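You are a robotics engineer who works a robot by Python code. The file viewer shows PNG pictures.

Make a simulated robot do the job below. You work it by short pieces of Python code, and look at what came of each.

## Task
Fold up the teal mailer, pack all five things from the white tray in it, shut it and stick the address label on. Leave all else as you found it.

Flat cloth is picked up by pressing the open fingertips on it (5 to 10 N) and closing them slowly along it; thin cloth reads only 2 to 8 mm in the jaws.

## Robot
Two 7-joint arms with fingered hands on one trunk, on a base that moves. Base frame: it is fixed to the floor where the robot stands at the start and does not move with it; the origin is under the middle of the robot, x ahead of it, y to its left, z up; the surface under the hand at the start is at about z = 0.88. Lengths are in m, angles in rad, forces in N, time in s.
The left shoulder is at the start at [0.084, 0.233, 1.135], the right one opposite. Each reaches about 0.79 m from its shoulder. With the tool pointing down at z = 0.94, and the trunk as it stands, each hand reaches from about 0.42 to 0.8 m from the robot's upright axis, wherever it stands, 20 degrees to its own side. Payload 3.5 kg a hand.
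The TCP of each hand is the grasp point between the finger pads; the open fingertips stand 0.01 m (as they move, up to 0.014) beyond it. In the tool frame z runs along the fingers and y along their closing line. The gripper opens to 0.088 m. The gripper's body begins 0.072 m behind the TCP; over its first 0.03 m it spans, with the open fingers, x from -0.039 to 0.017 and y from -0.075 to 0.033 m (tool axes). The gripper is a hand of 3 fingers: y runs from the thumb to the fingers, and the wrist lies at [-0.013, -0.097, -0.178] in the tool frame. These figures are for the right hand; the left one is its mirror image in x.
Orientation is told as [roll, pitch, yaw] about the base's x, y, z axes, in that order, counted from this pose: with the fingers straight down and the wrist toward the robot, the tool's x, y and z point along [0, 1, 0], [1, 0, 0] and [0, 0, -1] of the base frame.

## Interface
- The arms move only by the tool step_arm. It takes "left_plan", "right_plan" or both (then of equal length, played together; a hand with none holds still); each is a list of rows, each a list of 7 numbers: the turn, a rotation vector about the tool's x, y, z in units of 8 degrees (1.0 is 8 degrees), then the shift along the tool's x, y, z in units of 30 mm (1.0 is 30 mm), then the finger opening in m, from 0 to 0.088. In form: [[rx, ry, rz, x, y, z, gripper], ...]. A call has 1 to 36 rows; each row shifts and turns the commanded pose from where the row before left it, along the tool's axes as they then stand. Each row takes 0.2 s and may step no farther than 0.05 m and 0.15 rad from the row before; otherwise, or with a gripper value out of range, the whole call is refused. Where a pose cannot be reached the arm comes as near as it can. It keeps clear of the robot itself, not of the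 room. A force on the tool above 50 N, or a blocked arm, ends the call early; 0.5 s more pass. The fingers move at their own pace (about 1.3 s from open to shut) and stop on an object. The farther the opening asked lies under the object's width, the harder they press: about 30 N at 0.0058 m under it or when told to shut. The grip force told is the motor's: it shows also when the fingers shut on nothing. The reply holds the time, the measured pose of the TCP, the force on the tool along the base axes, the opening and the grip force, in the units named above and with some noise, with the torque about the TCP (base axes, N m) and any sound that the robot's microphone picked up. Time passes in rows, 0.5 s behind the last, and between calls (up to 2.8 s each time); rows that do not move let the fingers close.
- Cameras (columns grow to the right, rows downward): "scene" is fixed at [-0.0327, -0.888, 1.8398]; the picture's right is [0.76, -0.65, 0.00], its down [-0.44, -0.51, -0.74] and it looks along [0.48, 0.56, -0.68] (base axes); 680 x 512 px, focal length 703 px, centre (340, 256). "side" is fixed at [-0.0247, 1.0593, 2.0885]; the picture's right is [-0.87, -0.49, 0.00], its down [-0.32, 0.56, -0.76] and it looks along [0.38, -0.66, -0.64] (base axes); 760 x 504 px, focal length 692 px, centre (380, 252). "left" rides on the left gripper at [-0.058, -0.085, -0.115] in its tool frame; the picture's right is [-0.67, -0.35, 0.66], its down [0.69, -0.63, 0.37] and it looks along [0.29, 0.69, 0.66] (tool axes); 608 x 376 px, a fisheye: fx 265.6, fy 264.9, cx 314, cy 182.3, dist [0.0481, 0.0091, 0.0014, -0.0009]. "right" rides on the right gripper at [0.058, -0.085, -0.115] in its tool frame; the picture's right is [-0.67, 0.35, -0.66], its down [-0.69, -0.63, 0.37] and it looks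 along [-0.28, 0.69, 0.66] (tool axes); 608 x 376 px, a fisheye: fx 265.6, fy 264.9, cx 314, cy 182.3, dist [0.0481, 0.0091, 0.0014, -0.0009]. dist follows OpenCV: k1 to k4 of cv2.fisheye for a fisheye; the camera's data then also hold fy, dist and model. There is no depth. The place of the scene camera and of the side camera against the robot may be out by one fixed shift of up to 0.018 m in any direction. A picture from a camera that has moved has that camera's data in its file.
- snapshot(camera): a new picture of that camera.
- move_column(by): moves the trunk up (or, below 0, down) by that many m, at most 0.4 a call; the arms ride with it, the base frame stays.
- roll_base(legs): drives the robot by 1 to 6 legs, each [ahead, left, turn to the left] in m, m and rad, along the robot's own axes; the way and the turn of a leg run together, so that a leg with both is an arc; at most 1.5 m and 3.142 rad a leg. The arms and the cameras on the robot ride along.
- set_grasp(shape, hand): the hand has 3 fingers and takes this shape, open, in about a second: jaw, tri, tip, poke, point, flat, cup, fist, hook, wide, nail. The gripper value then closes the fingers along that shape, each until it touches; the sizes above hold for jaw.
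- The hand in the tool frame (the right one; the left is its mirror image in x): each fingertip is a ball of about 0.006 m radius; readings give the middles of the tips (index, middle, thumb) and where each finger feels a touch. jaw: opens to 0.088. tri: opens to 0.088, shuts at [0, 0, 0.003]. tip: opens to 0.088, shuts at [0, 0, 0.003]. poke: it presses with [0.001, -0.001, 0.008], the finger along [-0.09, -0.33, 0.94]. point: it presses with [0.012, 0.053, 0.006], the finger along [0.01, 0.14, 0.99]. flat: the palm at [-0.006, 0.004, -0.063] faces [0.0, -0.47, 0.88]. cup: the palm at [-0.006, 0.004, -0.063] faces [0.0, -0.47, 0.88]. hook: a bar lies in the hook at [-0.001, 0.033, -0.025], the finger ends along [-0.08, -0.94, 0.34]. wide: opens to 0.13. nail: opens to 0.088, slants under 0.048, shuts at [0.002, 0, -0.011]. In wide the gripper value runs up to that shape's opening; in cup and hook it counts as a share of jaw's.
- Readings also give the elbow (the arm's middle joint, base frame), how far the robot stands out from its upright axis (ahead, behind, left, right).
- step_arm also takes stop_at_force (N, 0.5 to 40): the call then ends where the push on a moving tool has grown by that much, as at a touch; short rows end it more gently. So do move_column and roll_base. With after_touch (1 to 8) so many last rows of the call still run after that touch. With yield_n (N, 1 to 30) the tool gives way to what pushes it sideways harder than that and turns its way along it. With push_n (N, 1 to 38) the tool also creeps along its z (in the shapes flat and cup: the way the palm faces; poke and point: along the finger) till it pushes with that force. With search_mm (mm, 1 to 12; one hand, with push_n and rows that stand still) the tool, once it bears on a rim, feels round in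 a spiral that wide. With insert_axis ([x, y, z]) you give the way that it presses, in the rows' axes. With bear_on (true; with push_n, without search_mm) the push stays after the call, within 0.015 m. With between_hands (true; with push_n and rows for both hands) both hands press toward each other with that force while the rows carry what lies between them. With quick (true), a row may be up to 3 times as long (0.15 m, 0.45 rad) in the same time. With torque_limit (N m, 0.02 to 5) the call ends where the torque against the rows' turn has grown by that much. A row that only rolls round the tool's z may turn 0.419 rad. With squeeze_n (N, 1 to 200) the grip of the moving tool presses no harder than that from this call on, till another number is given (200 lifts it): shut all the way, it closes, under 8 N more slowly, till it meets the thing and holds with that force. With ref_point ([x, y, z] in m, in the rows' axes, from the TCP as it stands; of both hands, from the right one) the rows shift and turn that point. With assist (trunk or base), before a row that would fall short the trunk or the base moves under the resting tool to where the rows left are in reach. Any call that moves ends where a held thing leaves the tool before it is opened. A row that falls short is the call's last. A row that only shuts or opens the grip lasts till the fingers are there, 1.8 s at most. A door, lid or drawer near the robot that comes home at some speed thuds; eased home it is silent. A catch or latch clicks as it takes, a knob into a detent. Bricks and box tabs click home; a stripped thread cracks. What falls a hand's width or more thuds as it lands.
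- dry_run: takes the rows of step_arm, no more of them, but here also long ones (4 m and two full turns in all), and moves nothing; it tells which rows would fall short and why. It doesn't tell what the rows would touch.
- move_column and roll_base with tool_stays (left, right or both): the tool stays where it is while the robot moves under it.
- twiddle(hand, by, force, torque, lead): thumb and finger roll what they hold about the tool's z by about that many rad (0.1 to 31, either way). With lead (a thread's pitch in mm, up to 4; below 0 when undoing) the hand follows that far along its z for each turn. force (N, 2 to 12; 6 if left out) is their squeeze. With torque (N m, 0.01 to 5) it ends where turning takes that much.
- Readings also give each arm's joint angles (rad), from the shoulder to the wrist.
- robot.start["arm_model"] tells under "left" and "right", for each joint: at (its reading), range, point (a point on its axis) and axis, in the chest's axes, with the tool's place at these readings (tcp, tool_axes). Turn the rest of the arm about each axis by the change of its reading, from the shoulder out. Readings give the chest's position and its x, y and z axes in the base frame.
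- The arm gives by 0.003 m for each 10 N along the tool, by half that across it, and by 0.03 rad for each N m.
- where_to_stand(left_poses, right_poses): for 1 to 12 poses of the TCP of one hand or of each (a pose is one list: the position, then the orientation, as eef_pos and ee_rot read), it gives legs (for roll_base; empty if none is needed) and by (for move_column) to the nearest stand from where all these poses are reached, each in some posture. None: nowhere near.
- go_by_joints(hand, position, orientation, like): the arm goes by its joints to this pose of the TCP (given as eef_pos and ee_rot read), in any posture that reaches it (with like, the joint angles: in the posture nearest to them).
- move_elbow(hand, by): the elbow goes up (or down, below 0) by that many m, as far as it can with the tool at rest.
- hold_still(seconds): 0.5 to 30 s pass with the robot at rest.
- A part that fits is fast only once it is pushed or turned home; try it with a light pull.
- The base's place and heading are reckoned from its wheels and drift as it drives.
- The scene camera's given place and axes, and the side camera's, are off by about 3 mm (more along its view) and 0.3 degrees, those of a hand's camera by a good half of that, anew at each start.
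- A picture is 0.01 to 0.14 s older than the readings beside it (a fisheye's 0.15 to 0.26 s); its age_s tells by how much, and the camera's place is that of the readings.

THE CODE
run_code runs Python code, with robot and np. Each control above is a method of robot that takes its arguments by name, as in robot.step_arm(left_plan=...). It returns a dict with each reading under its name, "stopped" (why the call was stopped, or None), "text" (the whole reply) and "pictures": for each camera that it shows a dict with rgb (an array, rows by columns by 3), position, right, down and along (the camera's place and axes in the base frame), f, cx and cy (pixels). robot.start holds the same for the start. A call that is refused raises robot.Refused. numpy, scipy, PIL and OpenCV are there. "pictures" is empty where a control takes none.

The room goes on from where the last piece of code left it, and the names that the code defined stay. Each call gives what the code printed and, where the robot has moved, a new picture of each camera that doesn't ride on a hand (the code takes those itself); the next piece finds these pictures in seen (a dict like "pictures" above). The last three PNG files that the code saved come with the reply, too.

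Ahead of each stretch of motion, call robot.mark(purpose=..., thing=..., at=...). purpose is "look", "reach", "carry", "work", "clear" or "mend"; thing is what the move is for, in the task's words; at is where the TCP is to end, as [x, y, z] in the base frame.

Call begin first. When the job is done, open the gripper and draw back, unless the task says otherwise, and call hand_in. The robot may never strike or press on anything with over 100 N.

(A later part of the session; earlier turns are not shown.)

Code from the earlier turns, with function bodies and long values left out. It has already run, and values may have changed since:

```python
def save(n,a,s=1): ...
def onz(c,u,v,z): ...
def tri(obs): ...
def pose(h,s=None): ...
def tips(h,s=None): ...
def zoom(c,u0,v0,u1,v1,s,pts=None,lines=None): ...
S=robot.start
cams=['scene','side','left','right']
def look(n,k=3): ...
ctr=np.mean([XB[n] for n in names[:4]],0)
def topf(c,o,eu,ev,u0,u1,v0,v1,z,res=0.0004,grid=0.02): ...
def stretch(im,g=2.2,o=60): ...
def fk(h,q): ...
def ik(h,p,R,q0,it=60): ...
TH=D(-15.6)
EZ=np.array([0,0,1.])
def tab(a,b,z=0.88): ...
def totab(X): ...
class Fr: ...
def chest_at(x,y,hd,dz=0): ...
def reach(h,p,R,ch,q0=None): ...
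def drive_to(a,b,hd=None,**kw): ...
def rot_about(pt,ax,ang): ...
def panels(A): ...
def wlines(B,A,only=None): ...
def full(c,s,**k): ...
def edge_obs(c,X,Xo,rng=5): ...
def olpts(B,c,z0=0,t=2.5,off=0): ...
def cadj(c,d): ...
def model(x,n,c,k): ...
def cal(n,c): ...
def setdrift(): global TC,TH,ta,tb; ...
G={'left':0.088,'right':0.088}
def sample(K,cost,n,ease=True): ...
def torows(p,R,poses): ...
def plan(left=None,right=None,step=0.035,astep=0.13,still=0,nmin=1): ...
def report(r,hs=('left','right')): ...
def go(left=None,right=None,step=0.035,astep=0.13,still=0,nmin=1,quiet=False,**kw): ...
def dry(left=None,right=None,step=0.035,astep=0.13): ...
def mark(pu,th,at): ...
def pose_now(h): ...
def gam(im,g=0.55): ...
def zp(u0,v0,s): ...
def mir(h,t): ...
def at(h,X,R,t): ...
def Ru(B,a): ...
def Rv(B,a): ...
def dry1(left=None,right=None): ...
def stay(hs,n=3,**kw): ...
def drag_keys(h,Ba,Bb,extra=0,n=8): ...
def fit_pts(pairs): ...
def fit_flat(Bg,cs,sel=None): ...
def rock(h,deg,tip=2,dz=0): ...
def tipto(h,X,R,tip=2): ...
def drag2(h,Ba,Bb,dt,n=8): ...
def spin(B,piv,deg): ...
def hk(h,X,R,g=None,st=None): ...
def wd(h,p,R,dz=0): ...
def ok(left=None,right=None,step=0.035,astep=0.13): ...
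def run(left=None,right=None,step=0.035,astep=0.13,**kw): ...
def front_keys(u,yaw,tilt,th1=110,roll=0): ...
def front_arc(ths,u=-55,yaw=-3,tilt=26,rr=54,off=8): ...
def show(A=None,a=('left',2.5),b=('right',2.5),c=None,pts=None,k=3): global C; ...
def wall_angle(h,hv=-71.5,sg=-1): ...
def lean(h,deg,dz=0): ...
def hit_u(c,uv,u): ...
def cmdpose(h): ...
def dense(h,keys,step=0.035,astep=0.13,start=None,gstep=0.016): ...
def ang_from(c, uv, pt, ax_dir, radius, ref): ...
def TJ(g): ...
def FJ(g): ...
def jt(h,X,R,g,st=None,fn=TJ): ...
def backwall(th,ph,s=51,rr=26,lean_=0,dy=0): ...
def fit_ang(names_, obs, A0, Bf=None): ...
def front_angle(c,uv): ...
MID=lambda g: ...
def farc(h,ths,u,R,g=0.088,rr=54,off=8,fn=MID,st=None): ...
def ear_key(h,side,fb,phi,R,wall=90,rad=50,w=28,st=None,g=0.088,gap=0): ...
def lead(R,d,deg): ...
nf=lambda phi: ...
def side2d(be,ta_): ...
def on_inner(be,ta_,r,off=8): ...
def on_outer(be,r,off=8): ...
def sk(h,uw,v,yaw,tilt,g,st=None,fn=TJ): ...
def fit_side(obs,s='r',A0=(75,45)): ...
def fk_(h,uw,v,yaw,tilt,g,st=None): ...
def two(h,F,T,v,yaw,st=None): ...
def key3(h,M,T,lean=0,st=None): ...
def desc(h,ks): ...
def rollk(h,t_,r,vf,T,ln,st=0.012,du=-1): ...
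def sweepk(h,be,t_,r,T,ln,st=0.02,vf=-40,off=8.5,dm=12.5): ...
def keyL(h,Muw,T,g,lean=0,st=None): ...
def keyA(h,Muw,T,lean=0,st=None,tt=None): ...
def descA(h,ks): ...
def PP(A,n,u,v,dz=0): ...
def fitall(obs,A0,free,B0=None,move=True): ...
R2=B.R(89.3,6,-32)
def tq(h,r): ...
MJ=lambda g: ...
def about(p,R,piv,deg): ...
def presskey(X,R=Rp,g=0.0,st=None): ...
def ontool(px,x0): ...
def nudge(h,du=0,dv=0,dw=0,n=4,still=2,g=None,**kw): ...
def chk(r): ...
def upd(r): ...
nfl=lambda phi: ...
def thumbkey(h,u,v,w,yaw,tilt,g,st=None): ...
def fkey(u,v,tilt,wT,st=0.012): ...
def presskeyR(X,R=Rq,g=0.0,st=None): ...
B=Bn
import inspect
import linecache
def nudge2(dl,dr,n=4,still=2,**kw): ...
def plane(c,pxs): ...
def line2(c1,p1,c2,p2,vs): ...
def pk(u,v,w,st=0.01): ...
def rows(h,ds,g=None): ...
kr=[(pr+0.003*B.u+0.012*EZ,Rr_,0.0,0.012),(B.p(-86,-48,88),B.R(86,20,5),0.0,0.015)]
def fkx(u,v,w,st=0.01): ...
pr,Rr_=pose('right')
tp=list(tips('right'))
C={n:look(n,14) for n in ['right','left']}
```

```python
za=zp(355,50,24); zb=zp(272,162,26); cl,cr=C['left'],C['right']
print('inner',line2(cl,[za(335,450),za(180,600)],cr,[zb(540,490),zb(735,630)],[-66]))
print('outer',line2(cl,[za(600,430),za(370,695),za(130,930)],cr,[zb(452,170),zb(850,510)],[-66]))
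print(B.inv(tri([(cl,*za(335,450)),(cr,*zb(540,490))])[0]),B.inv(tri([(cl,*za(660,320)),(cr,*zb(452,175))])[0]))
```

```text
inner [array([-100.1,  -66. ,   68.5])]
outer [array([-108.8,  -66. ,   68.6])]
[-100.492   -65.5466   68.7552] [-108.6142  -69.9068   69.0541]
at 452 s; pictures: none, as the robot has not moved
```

```python
pl_,_=pose('left'); mark('work','teal mailer: seat the left tabs',pl_)
G['left']=0.017
r=stay(['left'],6); report(r,['right'])
C={n:look(n,10) for n in ['right','left']}
save('a.png',gam(zoom(C['left'],355,50,400,90,24),0.6)); save('c.png',gam(zoom(C['right'],248,245,298,285,22),0.5))
```

```text
left tcp [-109.6   13.4   24.3] yaw -95.4 tilt 11.1 roll 0.2 F [0.9 0.7 0. ] g 0.0143 0.1 tips [[-95.5, 7.4, 23.4], [-95.0, 21.8, 22.6], [-123.7, 14.7, 19.1]]
  | left_mean force: [0.51, -0.37, -0.28]
  | right_mean force: [-0.74, 3.61, 32.71]
  | right_touch: [-, -, [0.0152, 0.0152, -0.0145]]
  | left joints allow a turn about the tool's z of: [4.712, -3.142]
right tcp [-95.5 -40.7  48.1] yaw 86.8 tilt 18.6 roll 4.5 F [-3.2 -0.9 32.3] g 0.0 0.0 tips [[-75.6, -44.0, 91.7], [-74.6, -30.0, 92.1], [-107.1, -54.3, 73.6]]
  | left_mean force: [0.51, -0.37, -0.28]
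  | right_mean force: [-0.74, 3.61, 32.71]
  | right_touch: [-, -, [0.0152, 0.0152, -0.0145]]
  | left joints allow a turn about the tool's z of: [4.712, -3.142]
at 455 s; pictures: scene, side, a.png, c.png
```

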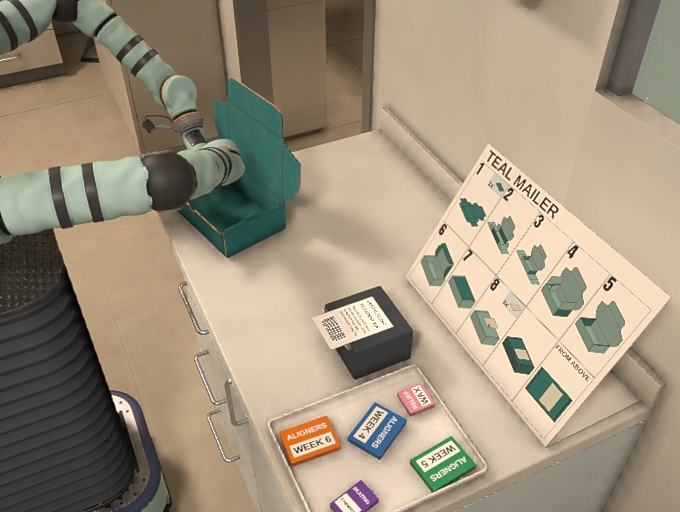

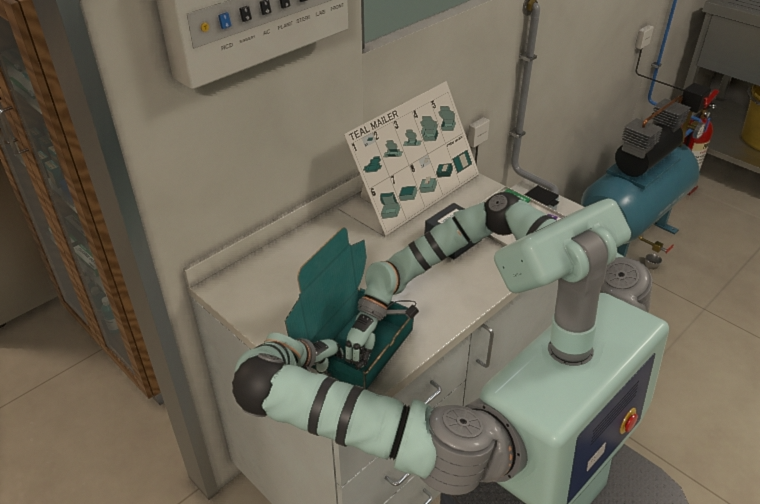

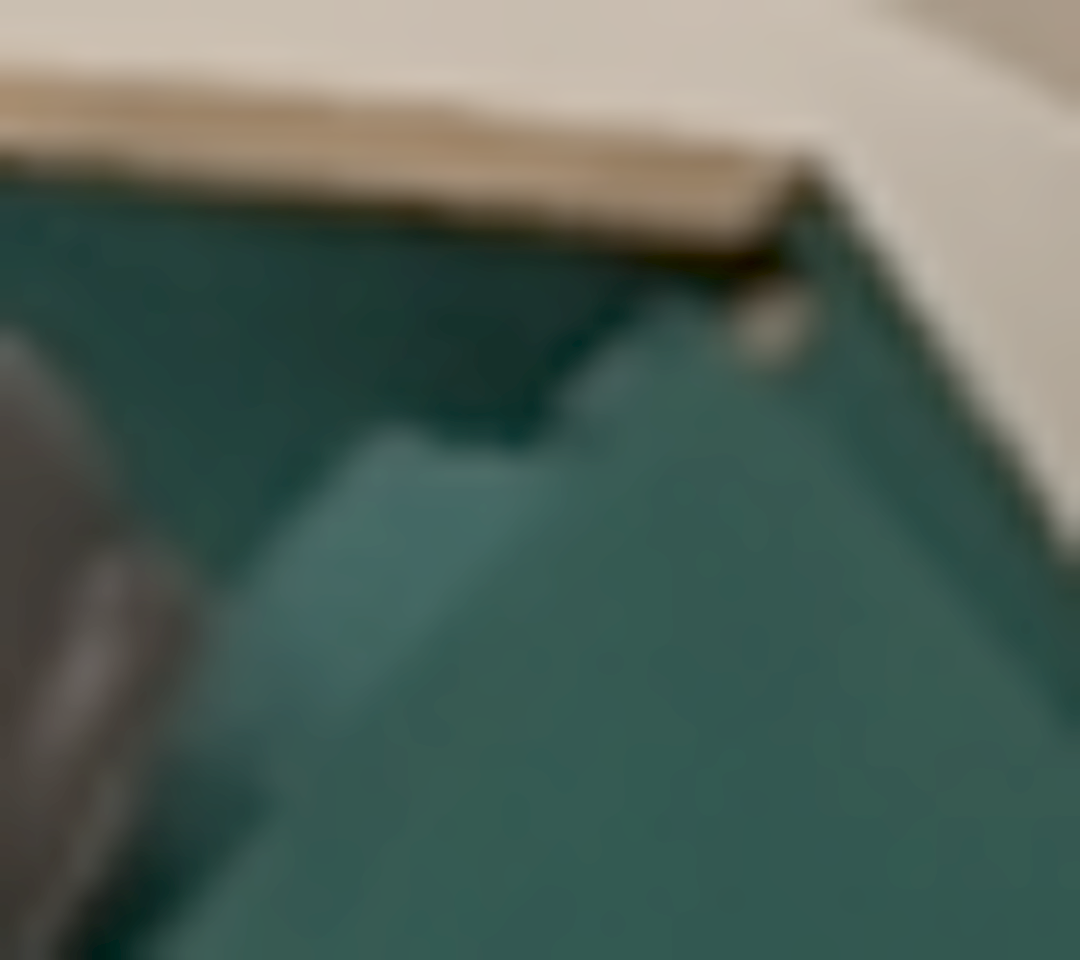

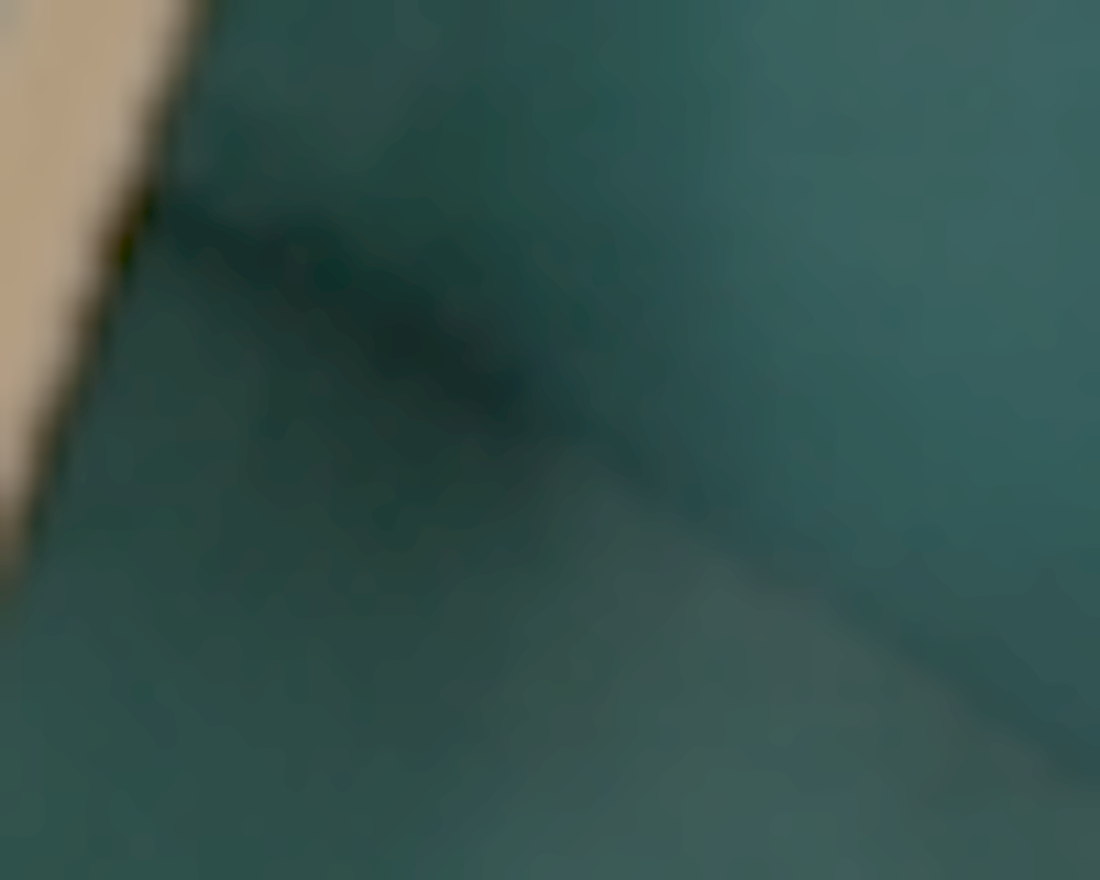

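```python
pr,Rr_=pose('right'); pl_,Rl_=pose('left')
T=Fr(tab(0,0,0.88),TH)
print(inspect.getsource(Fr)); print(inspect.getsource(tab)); print(T.inv(pr),T.inv(B.o),np.degrees(B.hd-TH))
kr=[(pr+0.022*EZ+0.002*B.u,Rr_,0.0,0.015),(B.p(-75,-50,110),B.R(78,16,3),0.0),(T.p(330,60,190),T.R(35,0),0.0),(T.p(540,90,190),T.R(10,-10),0.0)]
print(ok(right=kr,step=0.045),[round(wd('right',*k[:2]),3) for k in kr])
ctr=B.p(-4,2,0); p2,R2=about(pl_,Rl_,ctr,-np.degrees(B.hd-TH)+0.5); p2=p2+T.u*(-0.005)
print(T.inv(p2),ok(left=[(p2,R2,0.0)]),wd('left',p2,R2))
```

```text
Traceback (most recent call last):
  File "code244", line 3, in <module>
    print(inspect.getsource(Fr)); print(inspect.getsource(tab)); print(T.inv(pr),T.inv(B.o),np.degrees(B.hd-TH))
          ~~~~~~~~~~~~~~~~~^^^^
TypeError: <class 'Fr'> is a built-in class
at 455 s; pictures: none, as the robot has not moved
```

```python
TT=Fr(tab(0,0,0.88),TH)
print(B.o,TT.o,TT.p(0,0,0),TT.inv(pr),TT.inv(B.o),np.degrees(B.hd-TH))
kr=[(pr+0.022*EZ+0.002*B.u,Rr_,0.0,0.015),(B.p(-75,-50,110),B.R(78,16,3),0.0),(TT.p(330,60,190),TT.R(35,0),0.0),(TT.p(540,90,190),TT.R(10,-10),0.0)]
print(ok(right=kr,step=0.045),[round(wd('right',*k[:2]),3) for k in kr])
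ctr=B.p(-4,2,0); p2,R2=about(pl_,Rl_,ctr,-np.degrees(B.hd-TH)+0.5); p2=p2+TT.u*(-0.005)
print(TT.inv(p2),ok(left=[(p2,R2,0.0)]),wd('left',p2,R2))
```

```text
[0.545 0.139 0.88 ] [0.4717 0.3395 0.88  ] [0.4717 0.3395 0.88  ] [87.9504 65.6014 48.1   ] [171.8959 126.5878  -0.    ] 12.916842920287595
True [np.float64(0.488), np.float64(0.442), np.float64(0.317), np.float64(0.398)]
[ 56.8054 138.1029  24.3   ] True 0.5131674781515856
at 455 s; pictures: scene, side
```

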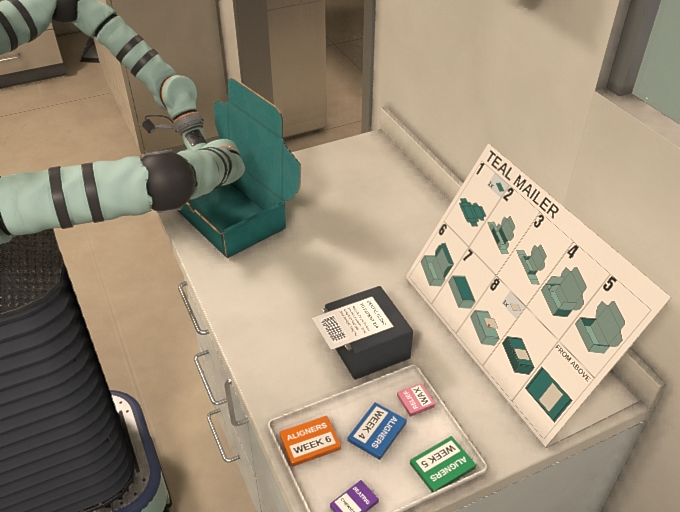

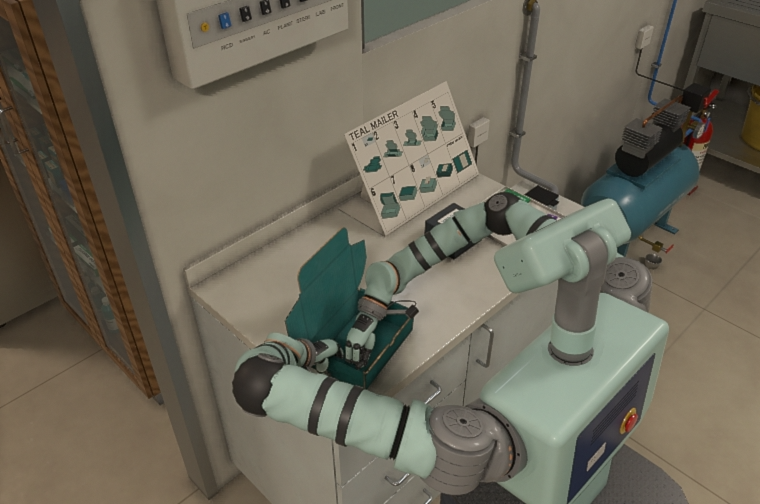

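```python
G['left']=0.0
mark('reach','teal mailer: left wall, to slide it to the tray',pl_)
r=stay(['left'],3,squeeze_n=20)
kr=kr[:3]+[(TT.p(580,110,190),TT.R(5,-10),0.0)]
mark('clear','teal mailer',kr[-1][0])
r=run(right=kr,step=0.045); report(r,['left'])
show(None,a=('left',2.0),b=('right',2.0),c=None)
```

```text
left tcp [-109.4   13.9   23.9] yaw -95.2 tilt 11.0 roll 0.1 F [ 1.7  1.2 -0.4] g 0.0022 20.0 tips [[-101.8, 7.1, 21.9], [-101.1, 22.7, 22.0], [-116.8, 14.5, 21.5]]
  | left_mean force: [-0.08, -1.59, -0.02]
  | left_touch: [[-0.0075, 0.0043, 0.0044], [0.0084, 0.0042, 0.0016], [0.001, -0.0046, 0.0035]]
  | right_mean force: [-0.93, 4.24, 30.39]
  | right_touch: [-, -, [0.014, 0.0155, -0.0151]]
  | left joints allow a turn about the tool's z of: [4.712, -3.142]
right tcp [ 392.7 -106.4  190.4] yaw -8.2 tilt -9.2 roll -0.7 F [0.2 0.  0.8] g 0.0 0.1 tips [[387.3, -102.1, 240.0], [400.4, -104.7, 239.6], [379.5, -86.9, 203.2]]
  | left_touch: [[-0.0045, 0.0059, 0.0034], [0.0092, 0.0038, 0.0024], [-0.0005, -0.0054, 0.0032]]
  | right joints allow a turn about the tool's z of: [2.094, -0.873]
left tcp [-109.2   15.3   24.1] yaw -95.4 tilt 10.9 roll 0.1 F [-0.5  0.4  0.1] g 0.0026 19.9 tips [[-100.9, 9.1, 21.8], [-100.2, 22.9, 22.0], [-116.5, 16.5, 20.2]]
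  | left_touch: [[-0.0045, 0.0059, 0.0034], [0.0092, 0.0038, 0.0024], [-0.0005, -0.0054, 0.0032]]
  | right joints allow a turn about the tool's z of: [2.094, -0.873]
at 462 s; pictures: scene, side, a.png, b.png
```

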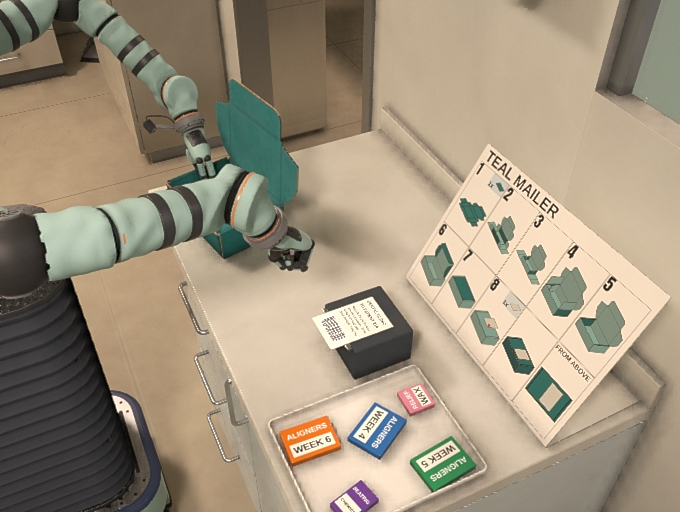

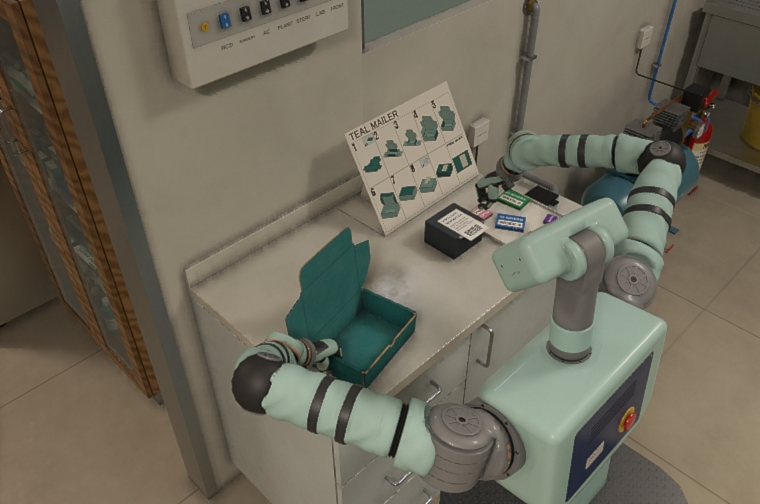

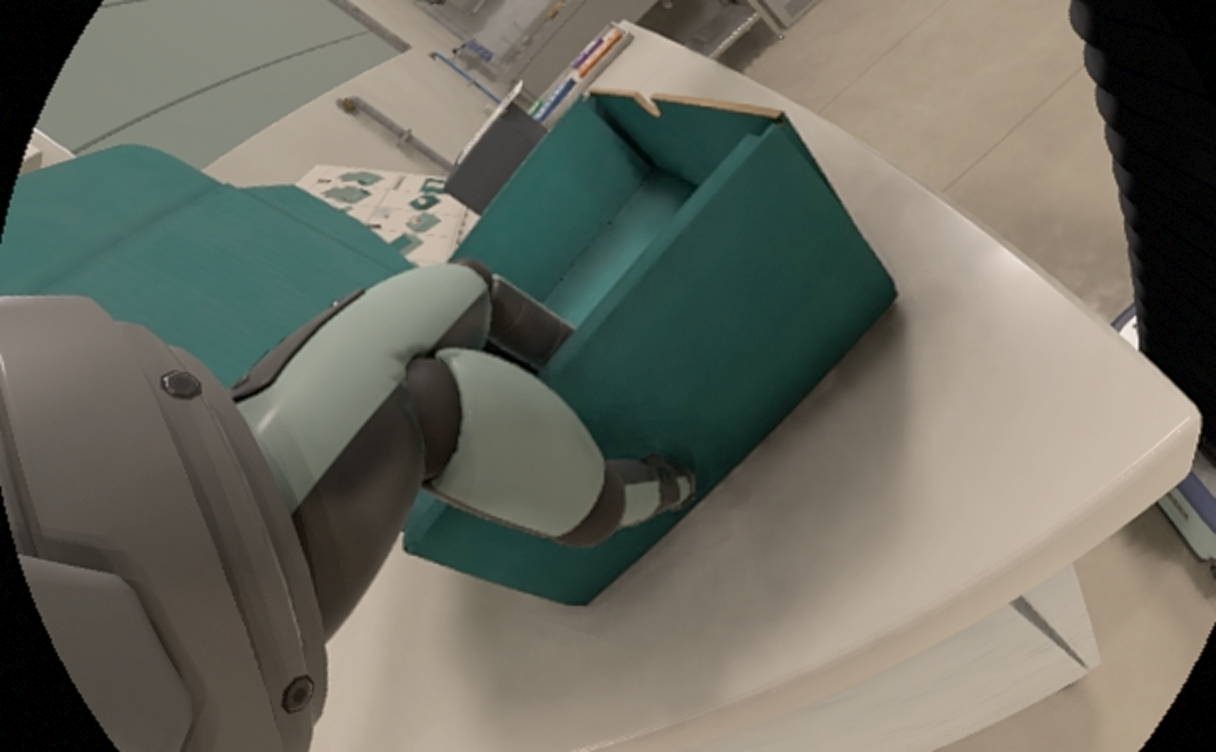

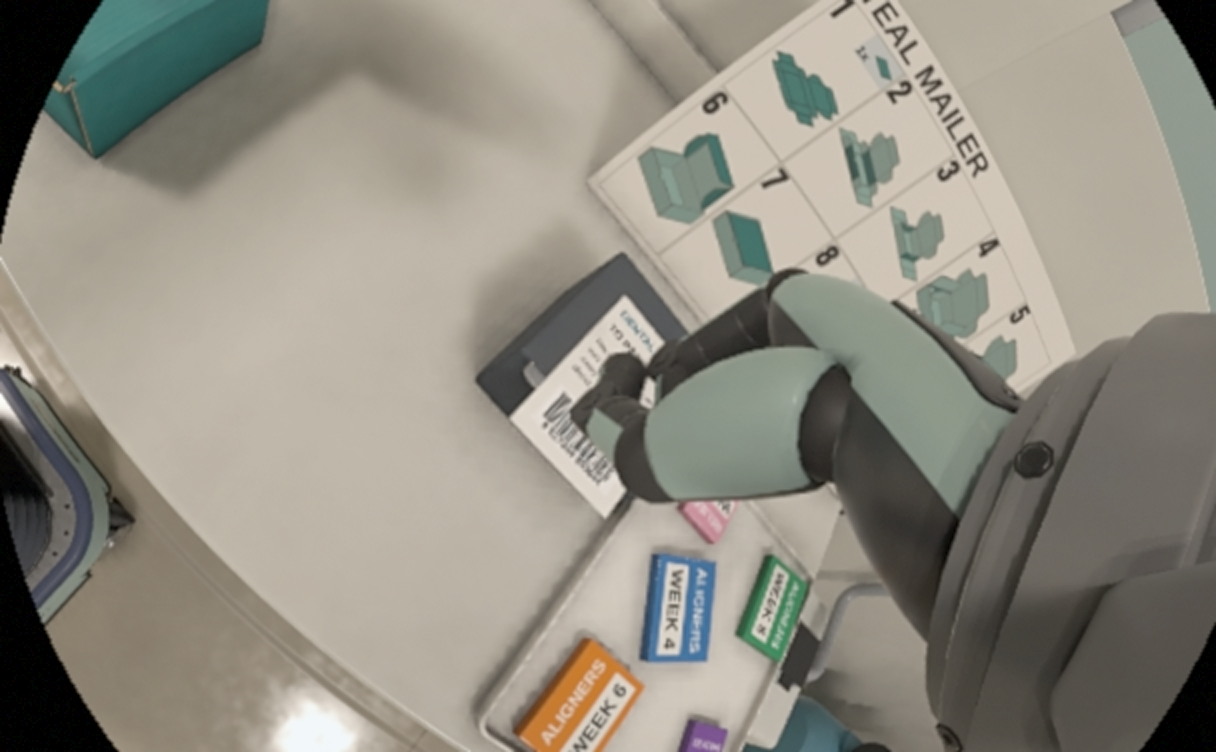

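```python
C={n:look(n,8) for n in cams}; CA=dict(C)
save('a.png',gam(zoom(C['right'],230,235,430,376,7),0.8)); save('b.png',gam(zoom(C['scene'],255,355,505,512,5.6),0.8)); save('c.png',gam(zoom(C['side'],460,170,590,250,10),0.7))
```

```text
at 462 s; pictures: a.png, b.png, c.png
```

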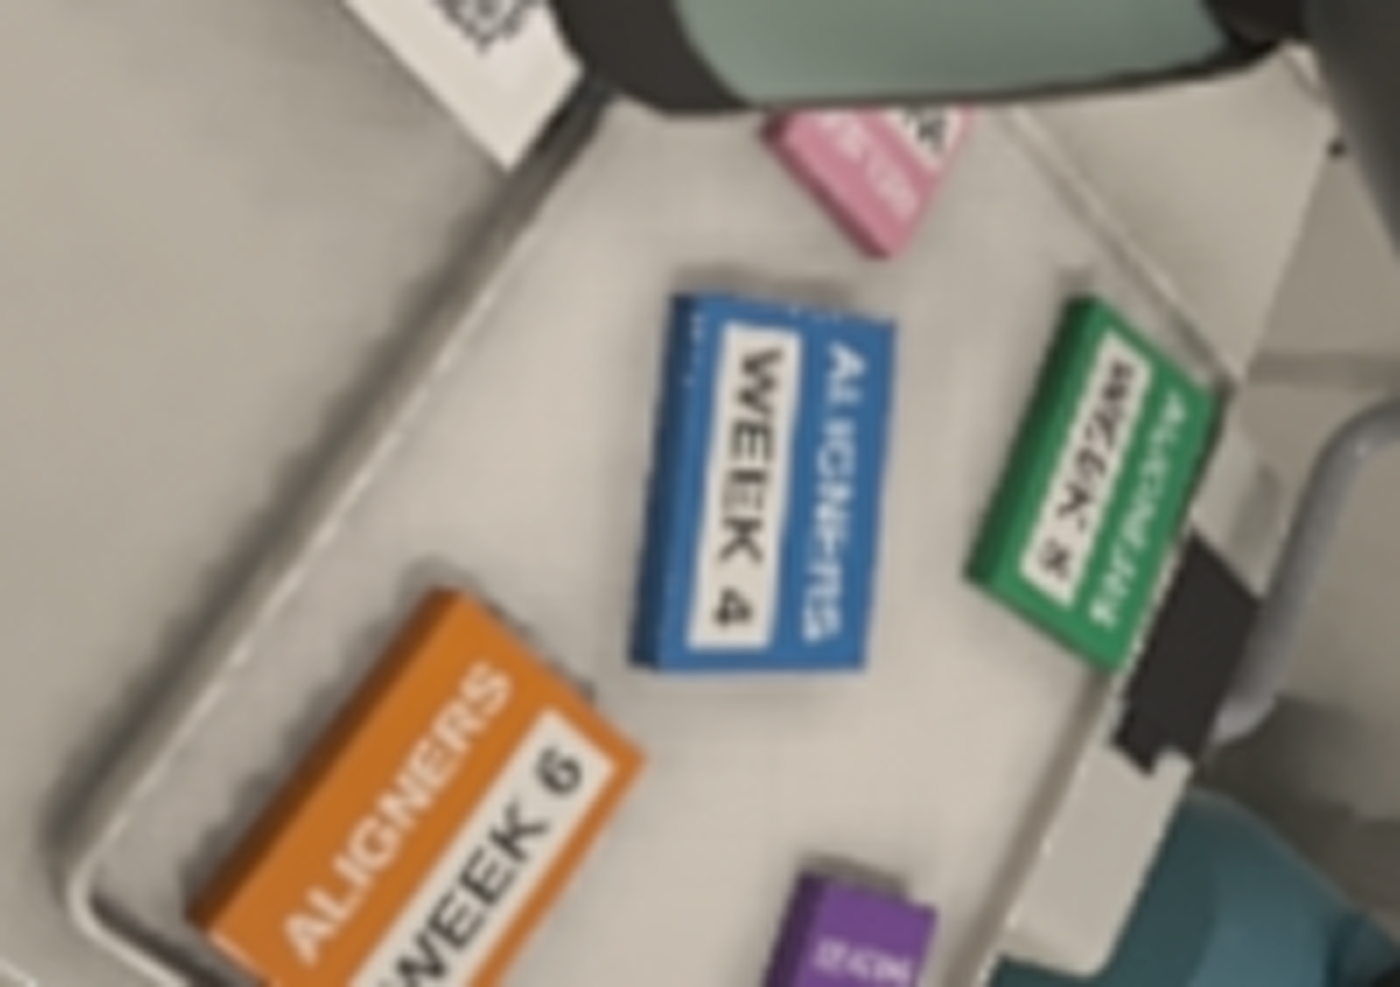

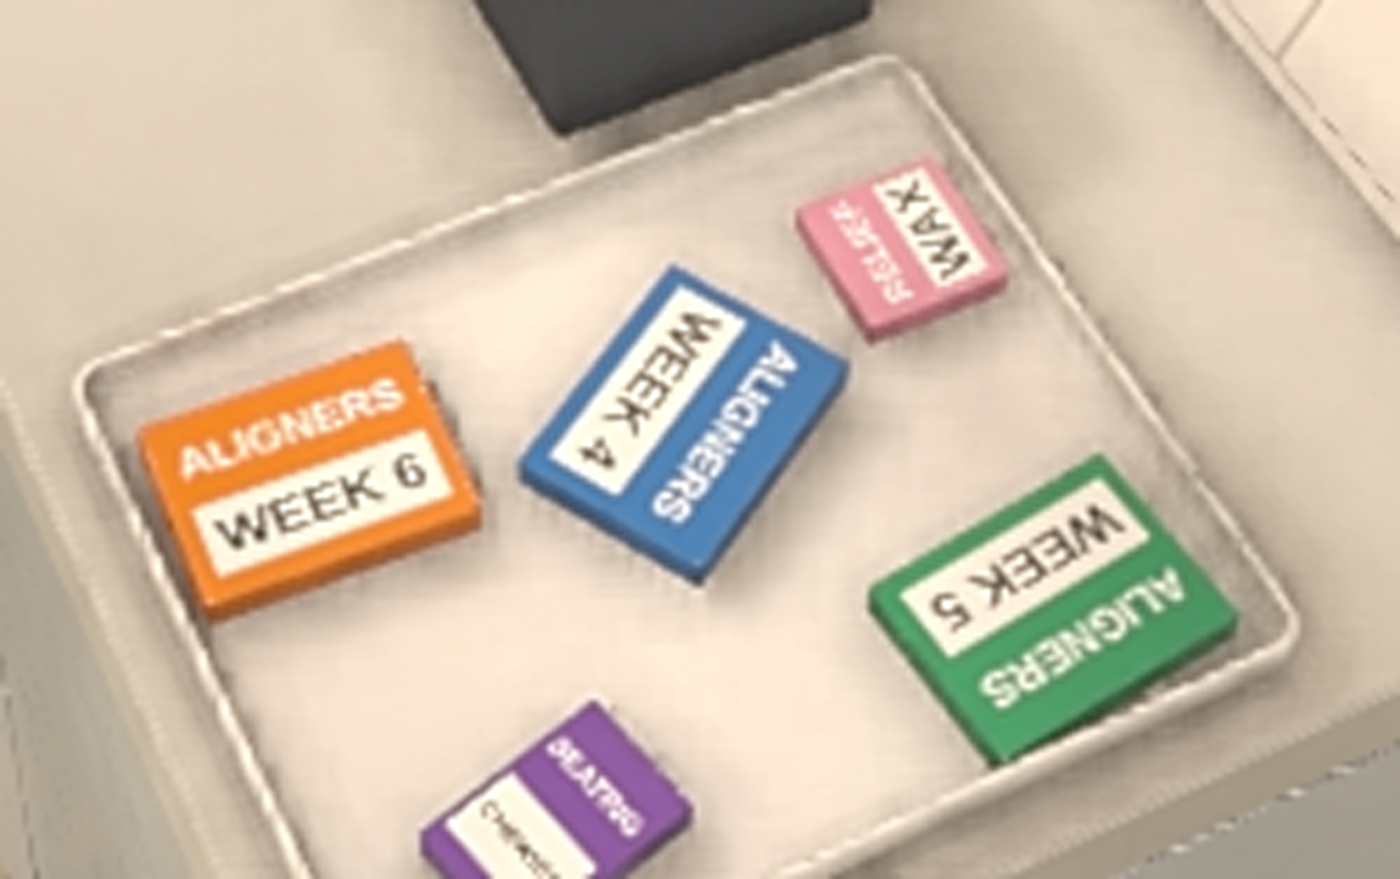

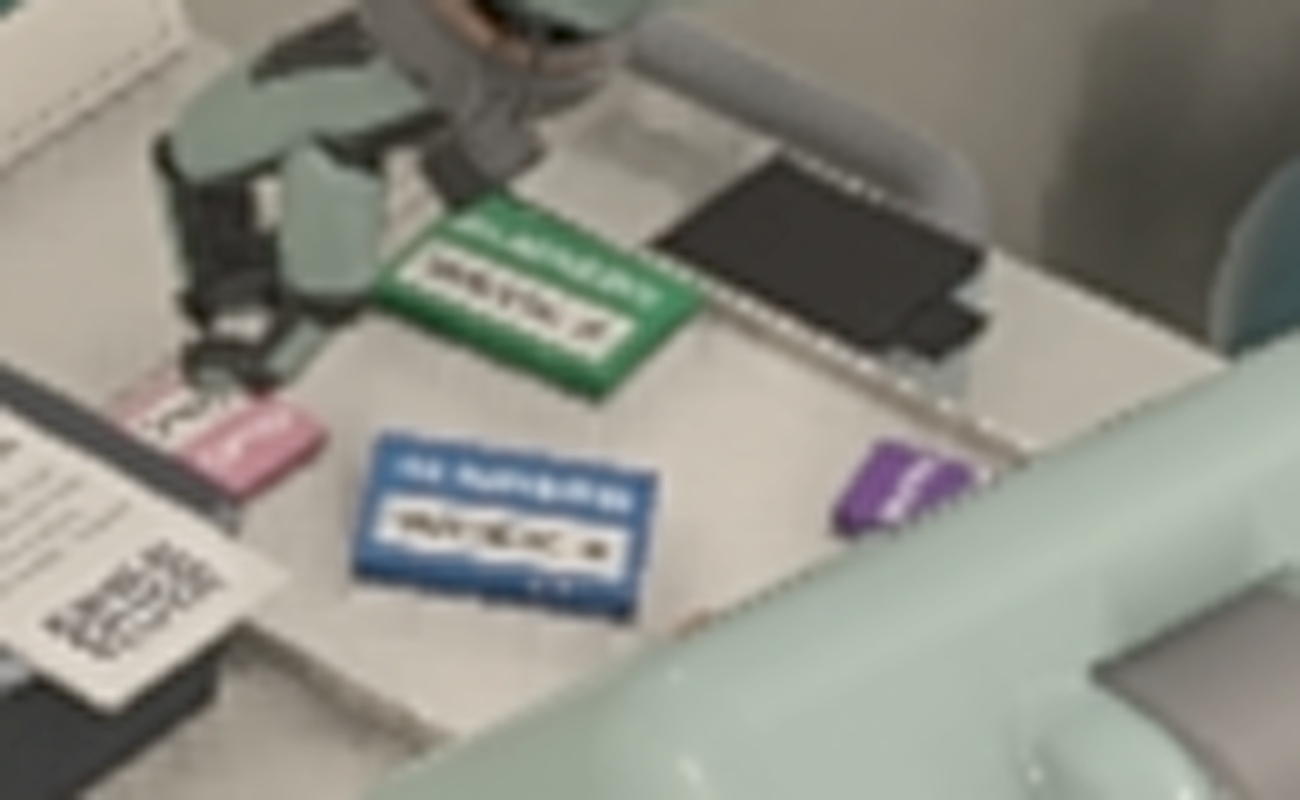

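```python
zr=zp(230,235,7); zs=zp(255,355,5.6); zd=zp(460,170,10)
cs,cr,cd=CA['scene'],CA['right'],CA['side']
IT={'blue':[((672,263),(697,294),(353,562)),((850,368),(897,322),(380,432)),((697,567),(865,668),(657,470)),((519,465),(657,672),(635,600))],
'green':[((1102,452),(1093,296),(378,280)),((1237,615),(1220,398),(497,190)),((1003,758),(1115,672),(707,297)),((868,593),(985,578),(600,385))],
'orange':[((138,432),(210,930),None),((405,338),(462,590),None),((478,510),(647,757),None),((208,606),None,None)],
'pink':[((795,208),(778,125),None),((932,155),None,None),((1008,272),None,None),((872,326),(890,252),None)],
'purple':[((594,700),(822,874),None),((692,803),(937,908),None),((420,835),None,None)],
'tray':[((80,380),(78,900),None)]}
for n,L in IT.items():
    print(n)
    for s_,r_,d_ in L:
        if r_ is None: continue
        X=tri([(cs,*zs(*s_)),(cr,*zr(*r_))]); o=[TT.inv(X[0]).round(1),X[1]]
        if d_: X=tri([(cs,*zs(*s_)),(cd,*zd(*d_))]); o+=[TT.inv(X[0]).round(1),X[1]]
        print('  ',*o)
print('blue bottom',TT.inv(tri([(cr,*zr(630,662)),(cd,*zd(632,622))])[0]))
```

```text
blue
   [730.1 189.5  14.2] [0.0011, 0.0011] [731.2 189.2  15.9] [0.0008, 0.0008]
   [782.1 219.6  12.7] [0.0004, 0.0004] [783.6 219.2  16.2] [0.0006, 0.0006]
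   [820.3 150.9  14. ] [0.0002, 0.0002] [822.1 150.8  18.3] [0.001, 0.001]
   [770.7 121.6  13.1] [0.0004, 0.0004] [772.1 121.7  16.1] [0.0006, 0.0006]
green
   [836.4 267.6  12.8] [0.0017, 0.0017] [839.4 265.4  19. ] [0.0011, 0.0011]
   [895.2 273.7  14.9] [0.0004, 0.0004] [898.7 268.6  21.1] [0.0024, 0.0024]
   [903.  195.5  11.8] [0.0019, 0.0019] [904.6 194.9  15.4] [0.0011, 0.0011]
   [845.3 189.3  10.8] [0.0007, 0.0007] [847.2 189.1  15.3] [0.0006, 0.0006]
orange
   [716.3  31.3  13.6] [0.0003, 0.0003]
   [720.2 109.9  14.1] [0.0007, 0.0007]
   [778.9 105.6  13.7] [0.0001, 0.0001]
pink
   [726.8 232.5  12.3] [0.0003, 0.0003]
   [771.8 232.3  11.3] [0.0007, 0.0007]
purple
   [841.8 108.9  10.5] [0.0005, 0.0005]
   [879.4 117.9  12. ] [0.0008, 0.0008]
tray
   [692.6  23.1  12.1] [0.0002, 0.0002]
blue bottom [762.7277 117.9302  15.6333]
at 462 s; pictures: none, as the robot has not moved
```

```python
for nm,q in [('rim right 1',(1230,672)),('rim right 2',(1010,775)),('rim right 3',(830,862)),('back 1',(940,105)),('back 2',(1270,580)),('left 1',(200,322)),('left2',(800,92)),('front1',(110,460)),('front2',(290,850))]:
    print(nm,TT.inv(onz(cs,*zs(*q),0.893)).round(1))
for n,L in IT.items():
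    print(n,[TT.inv(onz(cs,*zs(*q[0]),0.88+(0.0145 if n in('blue','green','orange') else 0.0125))).round(1)[:2].tolist() for q in L])
print(S['robot x, y, heading'],totab(np.array([*S['robot x, y, heading'][:2],0])))
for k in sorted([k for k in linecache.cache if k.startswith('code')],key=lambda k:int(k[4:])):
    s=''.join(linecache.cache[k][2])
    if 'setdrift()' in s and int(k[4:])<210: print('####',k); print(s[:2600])
```

```text
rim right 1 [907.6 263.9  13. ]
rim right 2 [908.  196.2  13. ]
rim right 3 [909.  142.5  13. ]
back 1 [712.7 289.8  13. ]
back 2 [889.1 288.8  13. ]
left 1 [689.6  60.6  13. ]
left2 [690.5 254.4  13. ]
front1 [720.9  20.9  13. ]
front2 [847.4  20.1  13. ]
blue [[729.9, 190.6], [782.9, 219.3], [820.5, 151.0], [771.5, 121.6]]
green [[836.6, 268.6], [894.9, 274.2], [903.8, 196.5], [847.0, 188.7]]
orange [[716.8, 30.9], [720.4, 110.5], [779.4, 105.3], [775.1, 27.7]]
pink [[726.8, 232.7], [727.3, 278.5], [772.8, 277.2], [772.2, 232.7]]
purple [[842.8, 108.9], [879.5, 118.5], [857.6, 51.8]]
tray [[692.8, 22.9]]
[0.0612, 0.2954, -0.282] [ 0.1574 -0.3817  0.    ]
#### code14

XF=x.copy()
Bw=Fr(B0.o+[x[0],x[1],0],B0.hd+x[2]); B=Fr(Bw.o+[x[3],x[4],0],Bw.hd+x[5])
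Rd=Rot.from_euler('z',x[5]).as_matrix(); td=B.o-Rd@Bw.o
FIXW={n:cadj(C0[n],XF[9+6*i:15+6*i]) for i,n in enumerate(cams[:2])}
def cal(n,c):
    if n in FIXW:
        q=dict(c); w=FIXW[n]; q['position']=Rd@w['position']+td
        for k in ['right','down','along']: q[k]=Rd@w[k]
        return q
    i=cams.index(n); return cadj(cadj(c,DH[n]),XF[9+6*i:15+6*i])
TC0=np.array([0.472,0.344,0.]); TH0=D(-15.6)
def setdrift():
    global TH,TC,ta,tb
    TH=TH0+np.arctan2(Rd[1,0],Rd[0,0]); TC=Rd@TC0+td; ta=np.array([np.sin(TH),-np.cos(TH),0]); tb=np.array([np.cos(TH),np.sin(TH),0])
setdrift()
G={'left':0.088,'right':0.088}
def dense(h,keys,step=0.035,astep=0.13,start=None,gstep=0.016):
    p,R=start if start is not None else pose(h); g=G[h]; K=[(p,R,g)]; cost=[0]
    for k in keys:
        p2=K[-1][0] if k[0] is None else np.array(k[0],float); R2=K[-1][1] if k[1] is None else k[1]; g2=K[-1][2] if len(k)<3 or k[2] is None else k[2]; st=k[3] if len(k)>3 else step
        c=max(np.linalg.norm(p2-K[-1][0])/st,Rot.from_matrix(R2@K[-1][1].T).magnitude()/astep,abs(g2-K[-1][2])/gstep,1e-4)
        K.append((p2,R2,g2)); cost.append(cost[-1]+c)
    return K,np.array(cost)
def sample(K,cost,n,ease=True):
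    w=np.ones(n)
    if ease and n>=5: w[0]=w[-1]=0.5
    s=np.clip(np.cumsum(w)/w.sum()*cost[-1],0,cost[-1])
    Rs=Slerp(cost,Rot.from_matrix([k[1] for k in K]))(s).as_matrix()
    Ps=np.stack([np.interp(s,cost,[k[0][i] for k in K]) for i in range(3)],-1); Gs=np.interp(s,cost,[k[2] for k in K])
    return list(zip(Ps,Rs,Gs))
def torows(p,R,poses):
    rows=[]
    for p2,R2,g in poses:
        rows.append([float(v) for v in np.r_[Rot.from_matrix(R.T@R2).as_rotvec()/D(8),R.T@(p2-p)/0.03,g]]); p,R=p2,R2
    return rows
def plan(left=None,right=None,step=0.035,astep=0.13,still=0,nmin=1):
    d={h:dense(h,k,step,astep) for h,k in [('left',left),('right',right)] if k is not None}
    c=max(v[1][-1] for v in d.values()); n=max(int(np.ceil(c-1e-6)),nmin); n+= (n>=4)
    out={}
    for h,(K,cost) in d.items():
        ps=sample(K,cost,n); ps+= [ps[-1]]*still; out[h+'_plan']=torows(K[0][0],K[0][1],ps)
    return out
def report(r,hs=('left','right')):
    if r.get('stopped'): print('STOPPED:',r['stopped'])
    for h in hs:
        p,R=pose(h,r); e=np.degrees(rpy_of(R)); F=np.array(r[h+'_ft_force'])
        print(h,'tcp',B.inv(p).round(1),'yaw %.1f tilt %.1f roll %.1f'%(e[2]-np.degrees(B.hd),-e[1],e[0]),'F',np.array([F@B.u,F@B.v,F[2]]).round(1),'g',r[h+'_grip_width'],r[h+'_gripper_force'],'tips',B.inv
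at 462 s; pictures: none, as the robot has not moved
```

```python
pl_,Rl_=pose('left')
ctr=B.p(-4,2,0); dh=-np.degrees(B.hd-TH)+0.5
ks=[]
for f in (0.5,1):
    p2,R2=about(pl_,Rl_,ctr,dh*f); ks.append((p2+TT.u*(-0.005*f)+0.001*EZ,R2,0.0,0.012))
mark('carry','teal mailer: square it and slide it beside the tray',ks[-1][0]+TT.u*0.228)
r=run(left=ks,astep=0.06)
print(r['stopped'])
if not r['stopped']:
    r=drive_to(0.385,-0.378); report(r); print(S['robot x, y, heading'])
show(None,a=('left',2.0),b=('right',2.0),c=None)
```

```text
left tcp [-110.6   38.2   25.5] yaw -107.7 tilt 10.9 roll -0.2 F [ 0.3  0.8 -0.4] g 0.0026 20.1 tips [[-103.9, 30.3, 23.2], [-100.2, 43.7, 23.4], [-117.5, 40.9, 21.6]]
  | left_touch: [[-0.0049, 0.0052, 0.0043], [0.0085, 0.004, 0.002], [-0.0004, -0.0056, 0.0033]]
  | left joints allow a turn about the tool's z of: [6.283, -3.491]
None
left tcp [112.3  -6.9  24.8] yaw -107.9 tilt 10.8 roll -0.2 F [ 0.6 -0.2  0.3] g 0.0026 20.5 tips [[117.2, -14.1, 21.6], [123.8, -1.3, 23.0], [103.5, -3.8, 21.7]]
right tcp [ 615.6 -150.9  189.5] yaw -8.1 tilt -9.2 roll -0.3 F [-0.4 -0.   0.2] g 0.0 0.1 tips [[610.6, -146.6, 239.1], [623.7, -149.2, 238.6], [602.4, -131.4, 202.4]]
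  | left_touch: [[-0.0052, 0.0044, 0.0031], [0.0089, 0.0045, 0.0027], [0.0012, -0.005, 0.0027]]
[0.0023, 0.078, -0.281]
at 467 s; pictures: scene, side, a.png, b.png
```

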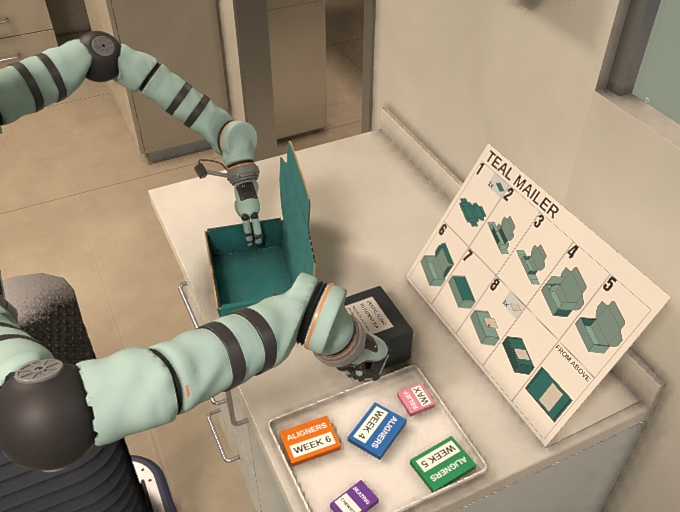

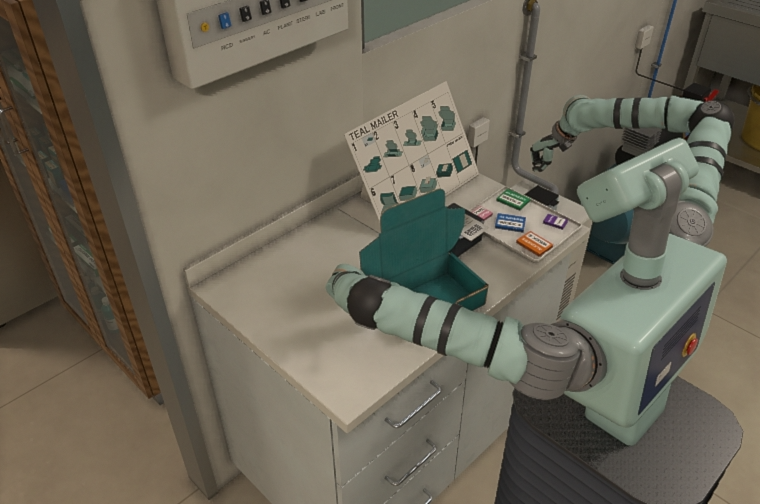

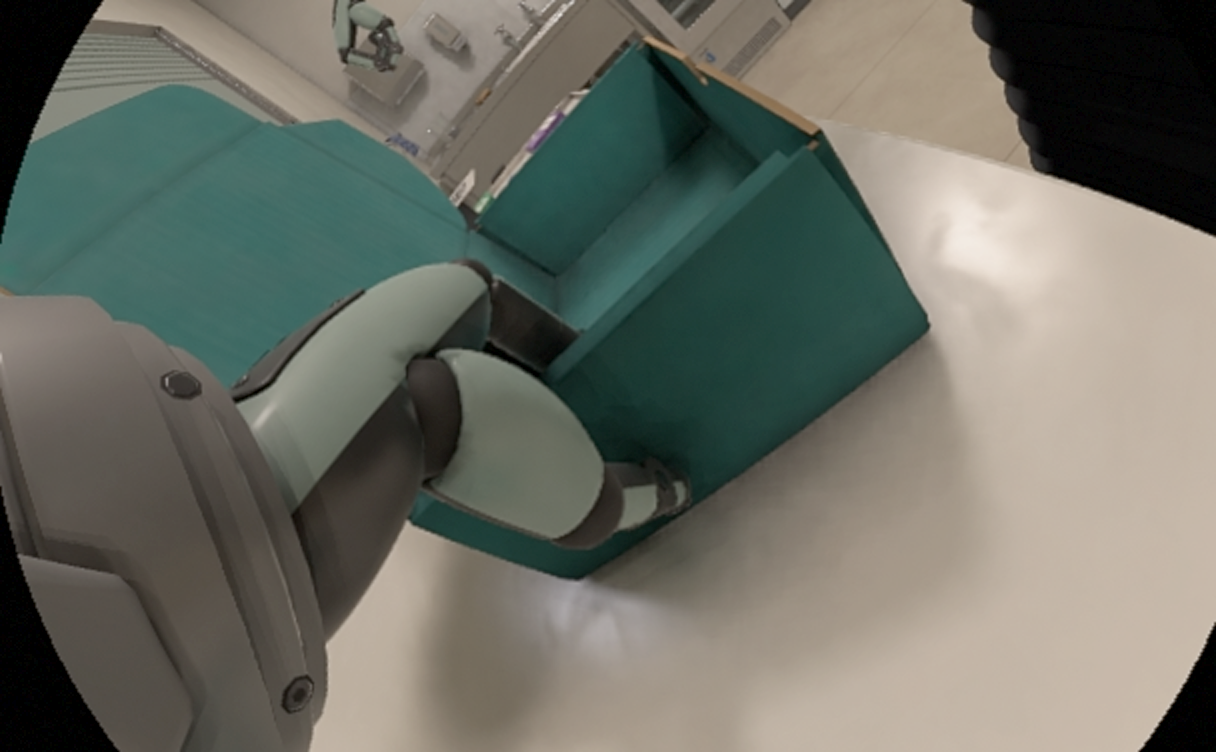

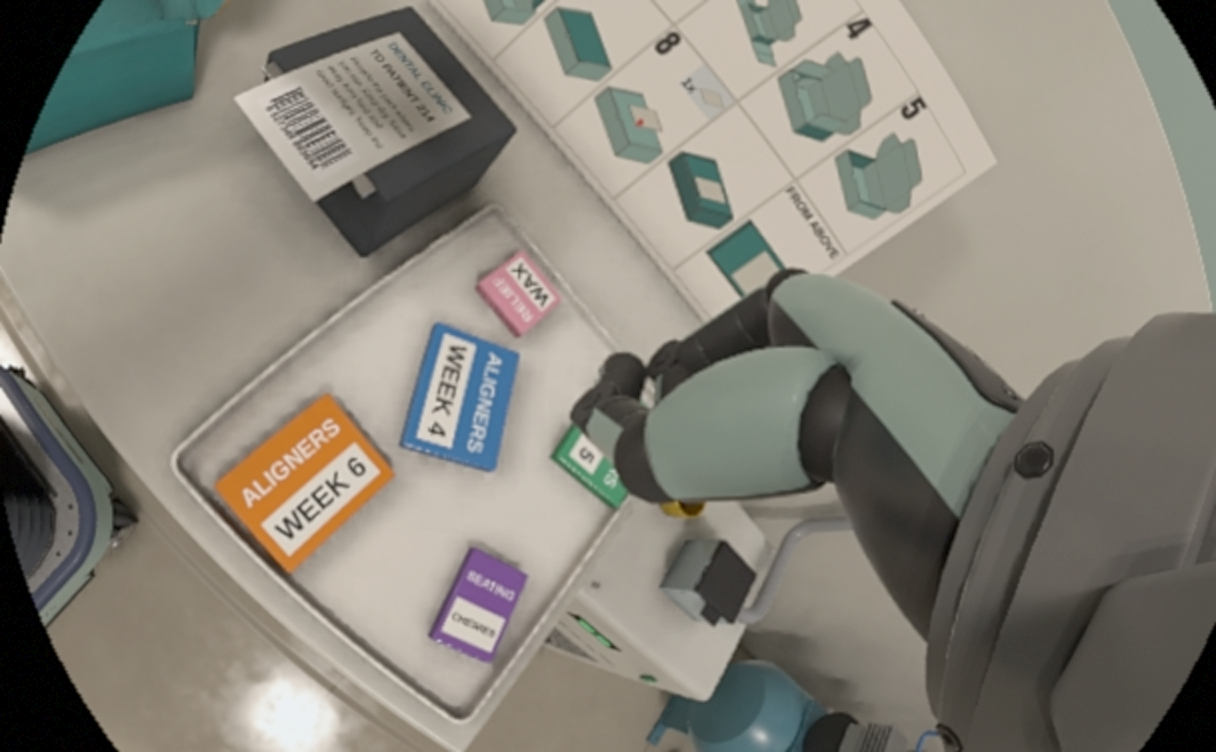

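```python
C={n:look(n,8) for n in cams}; CB=dict(C)
ITM={'blue':[(730,190),(782.6,219.4),(820.5,151),(771.2,121.6)],'green':[(836.6,268.3),(895,274),(903.6,196.2),(846.3,189)],'orange':[(716.6,31),(720.3,110.2),(779.2,105.4),(775.1,27.7)],'pink':[(726.8,232.6),(727.3,278.3),(772.8,277.2),(772.1,232.5)],'purple':[(842.4,108.9),(879.5,118.3),(894.5,61.2),(857.6,51.8)]}
HT={'blue':14.2,'green':14.2,'orange':14.2,'pink':12.3,'purple':12.3}
P_=[TT.p(a,b,HT[n]) for n,L in ITM.items() for a,b in L]
save('a.png',gam(zoom(C['right'],80,115,320,365,5,pts=P_),0.8)); save('b.png',gam(zoom(C['side'],340,170,510,340,7),0.7)); save('c.png',gam(zoom(C['scene'],190,130,340,330,6),0.7))
```

```text
at 467 s; pictures: a.png, b.png, c.png
```

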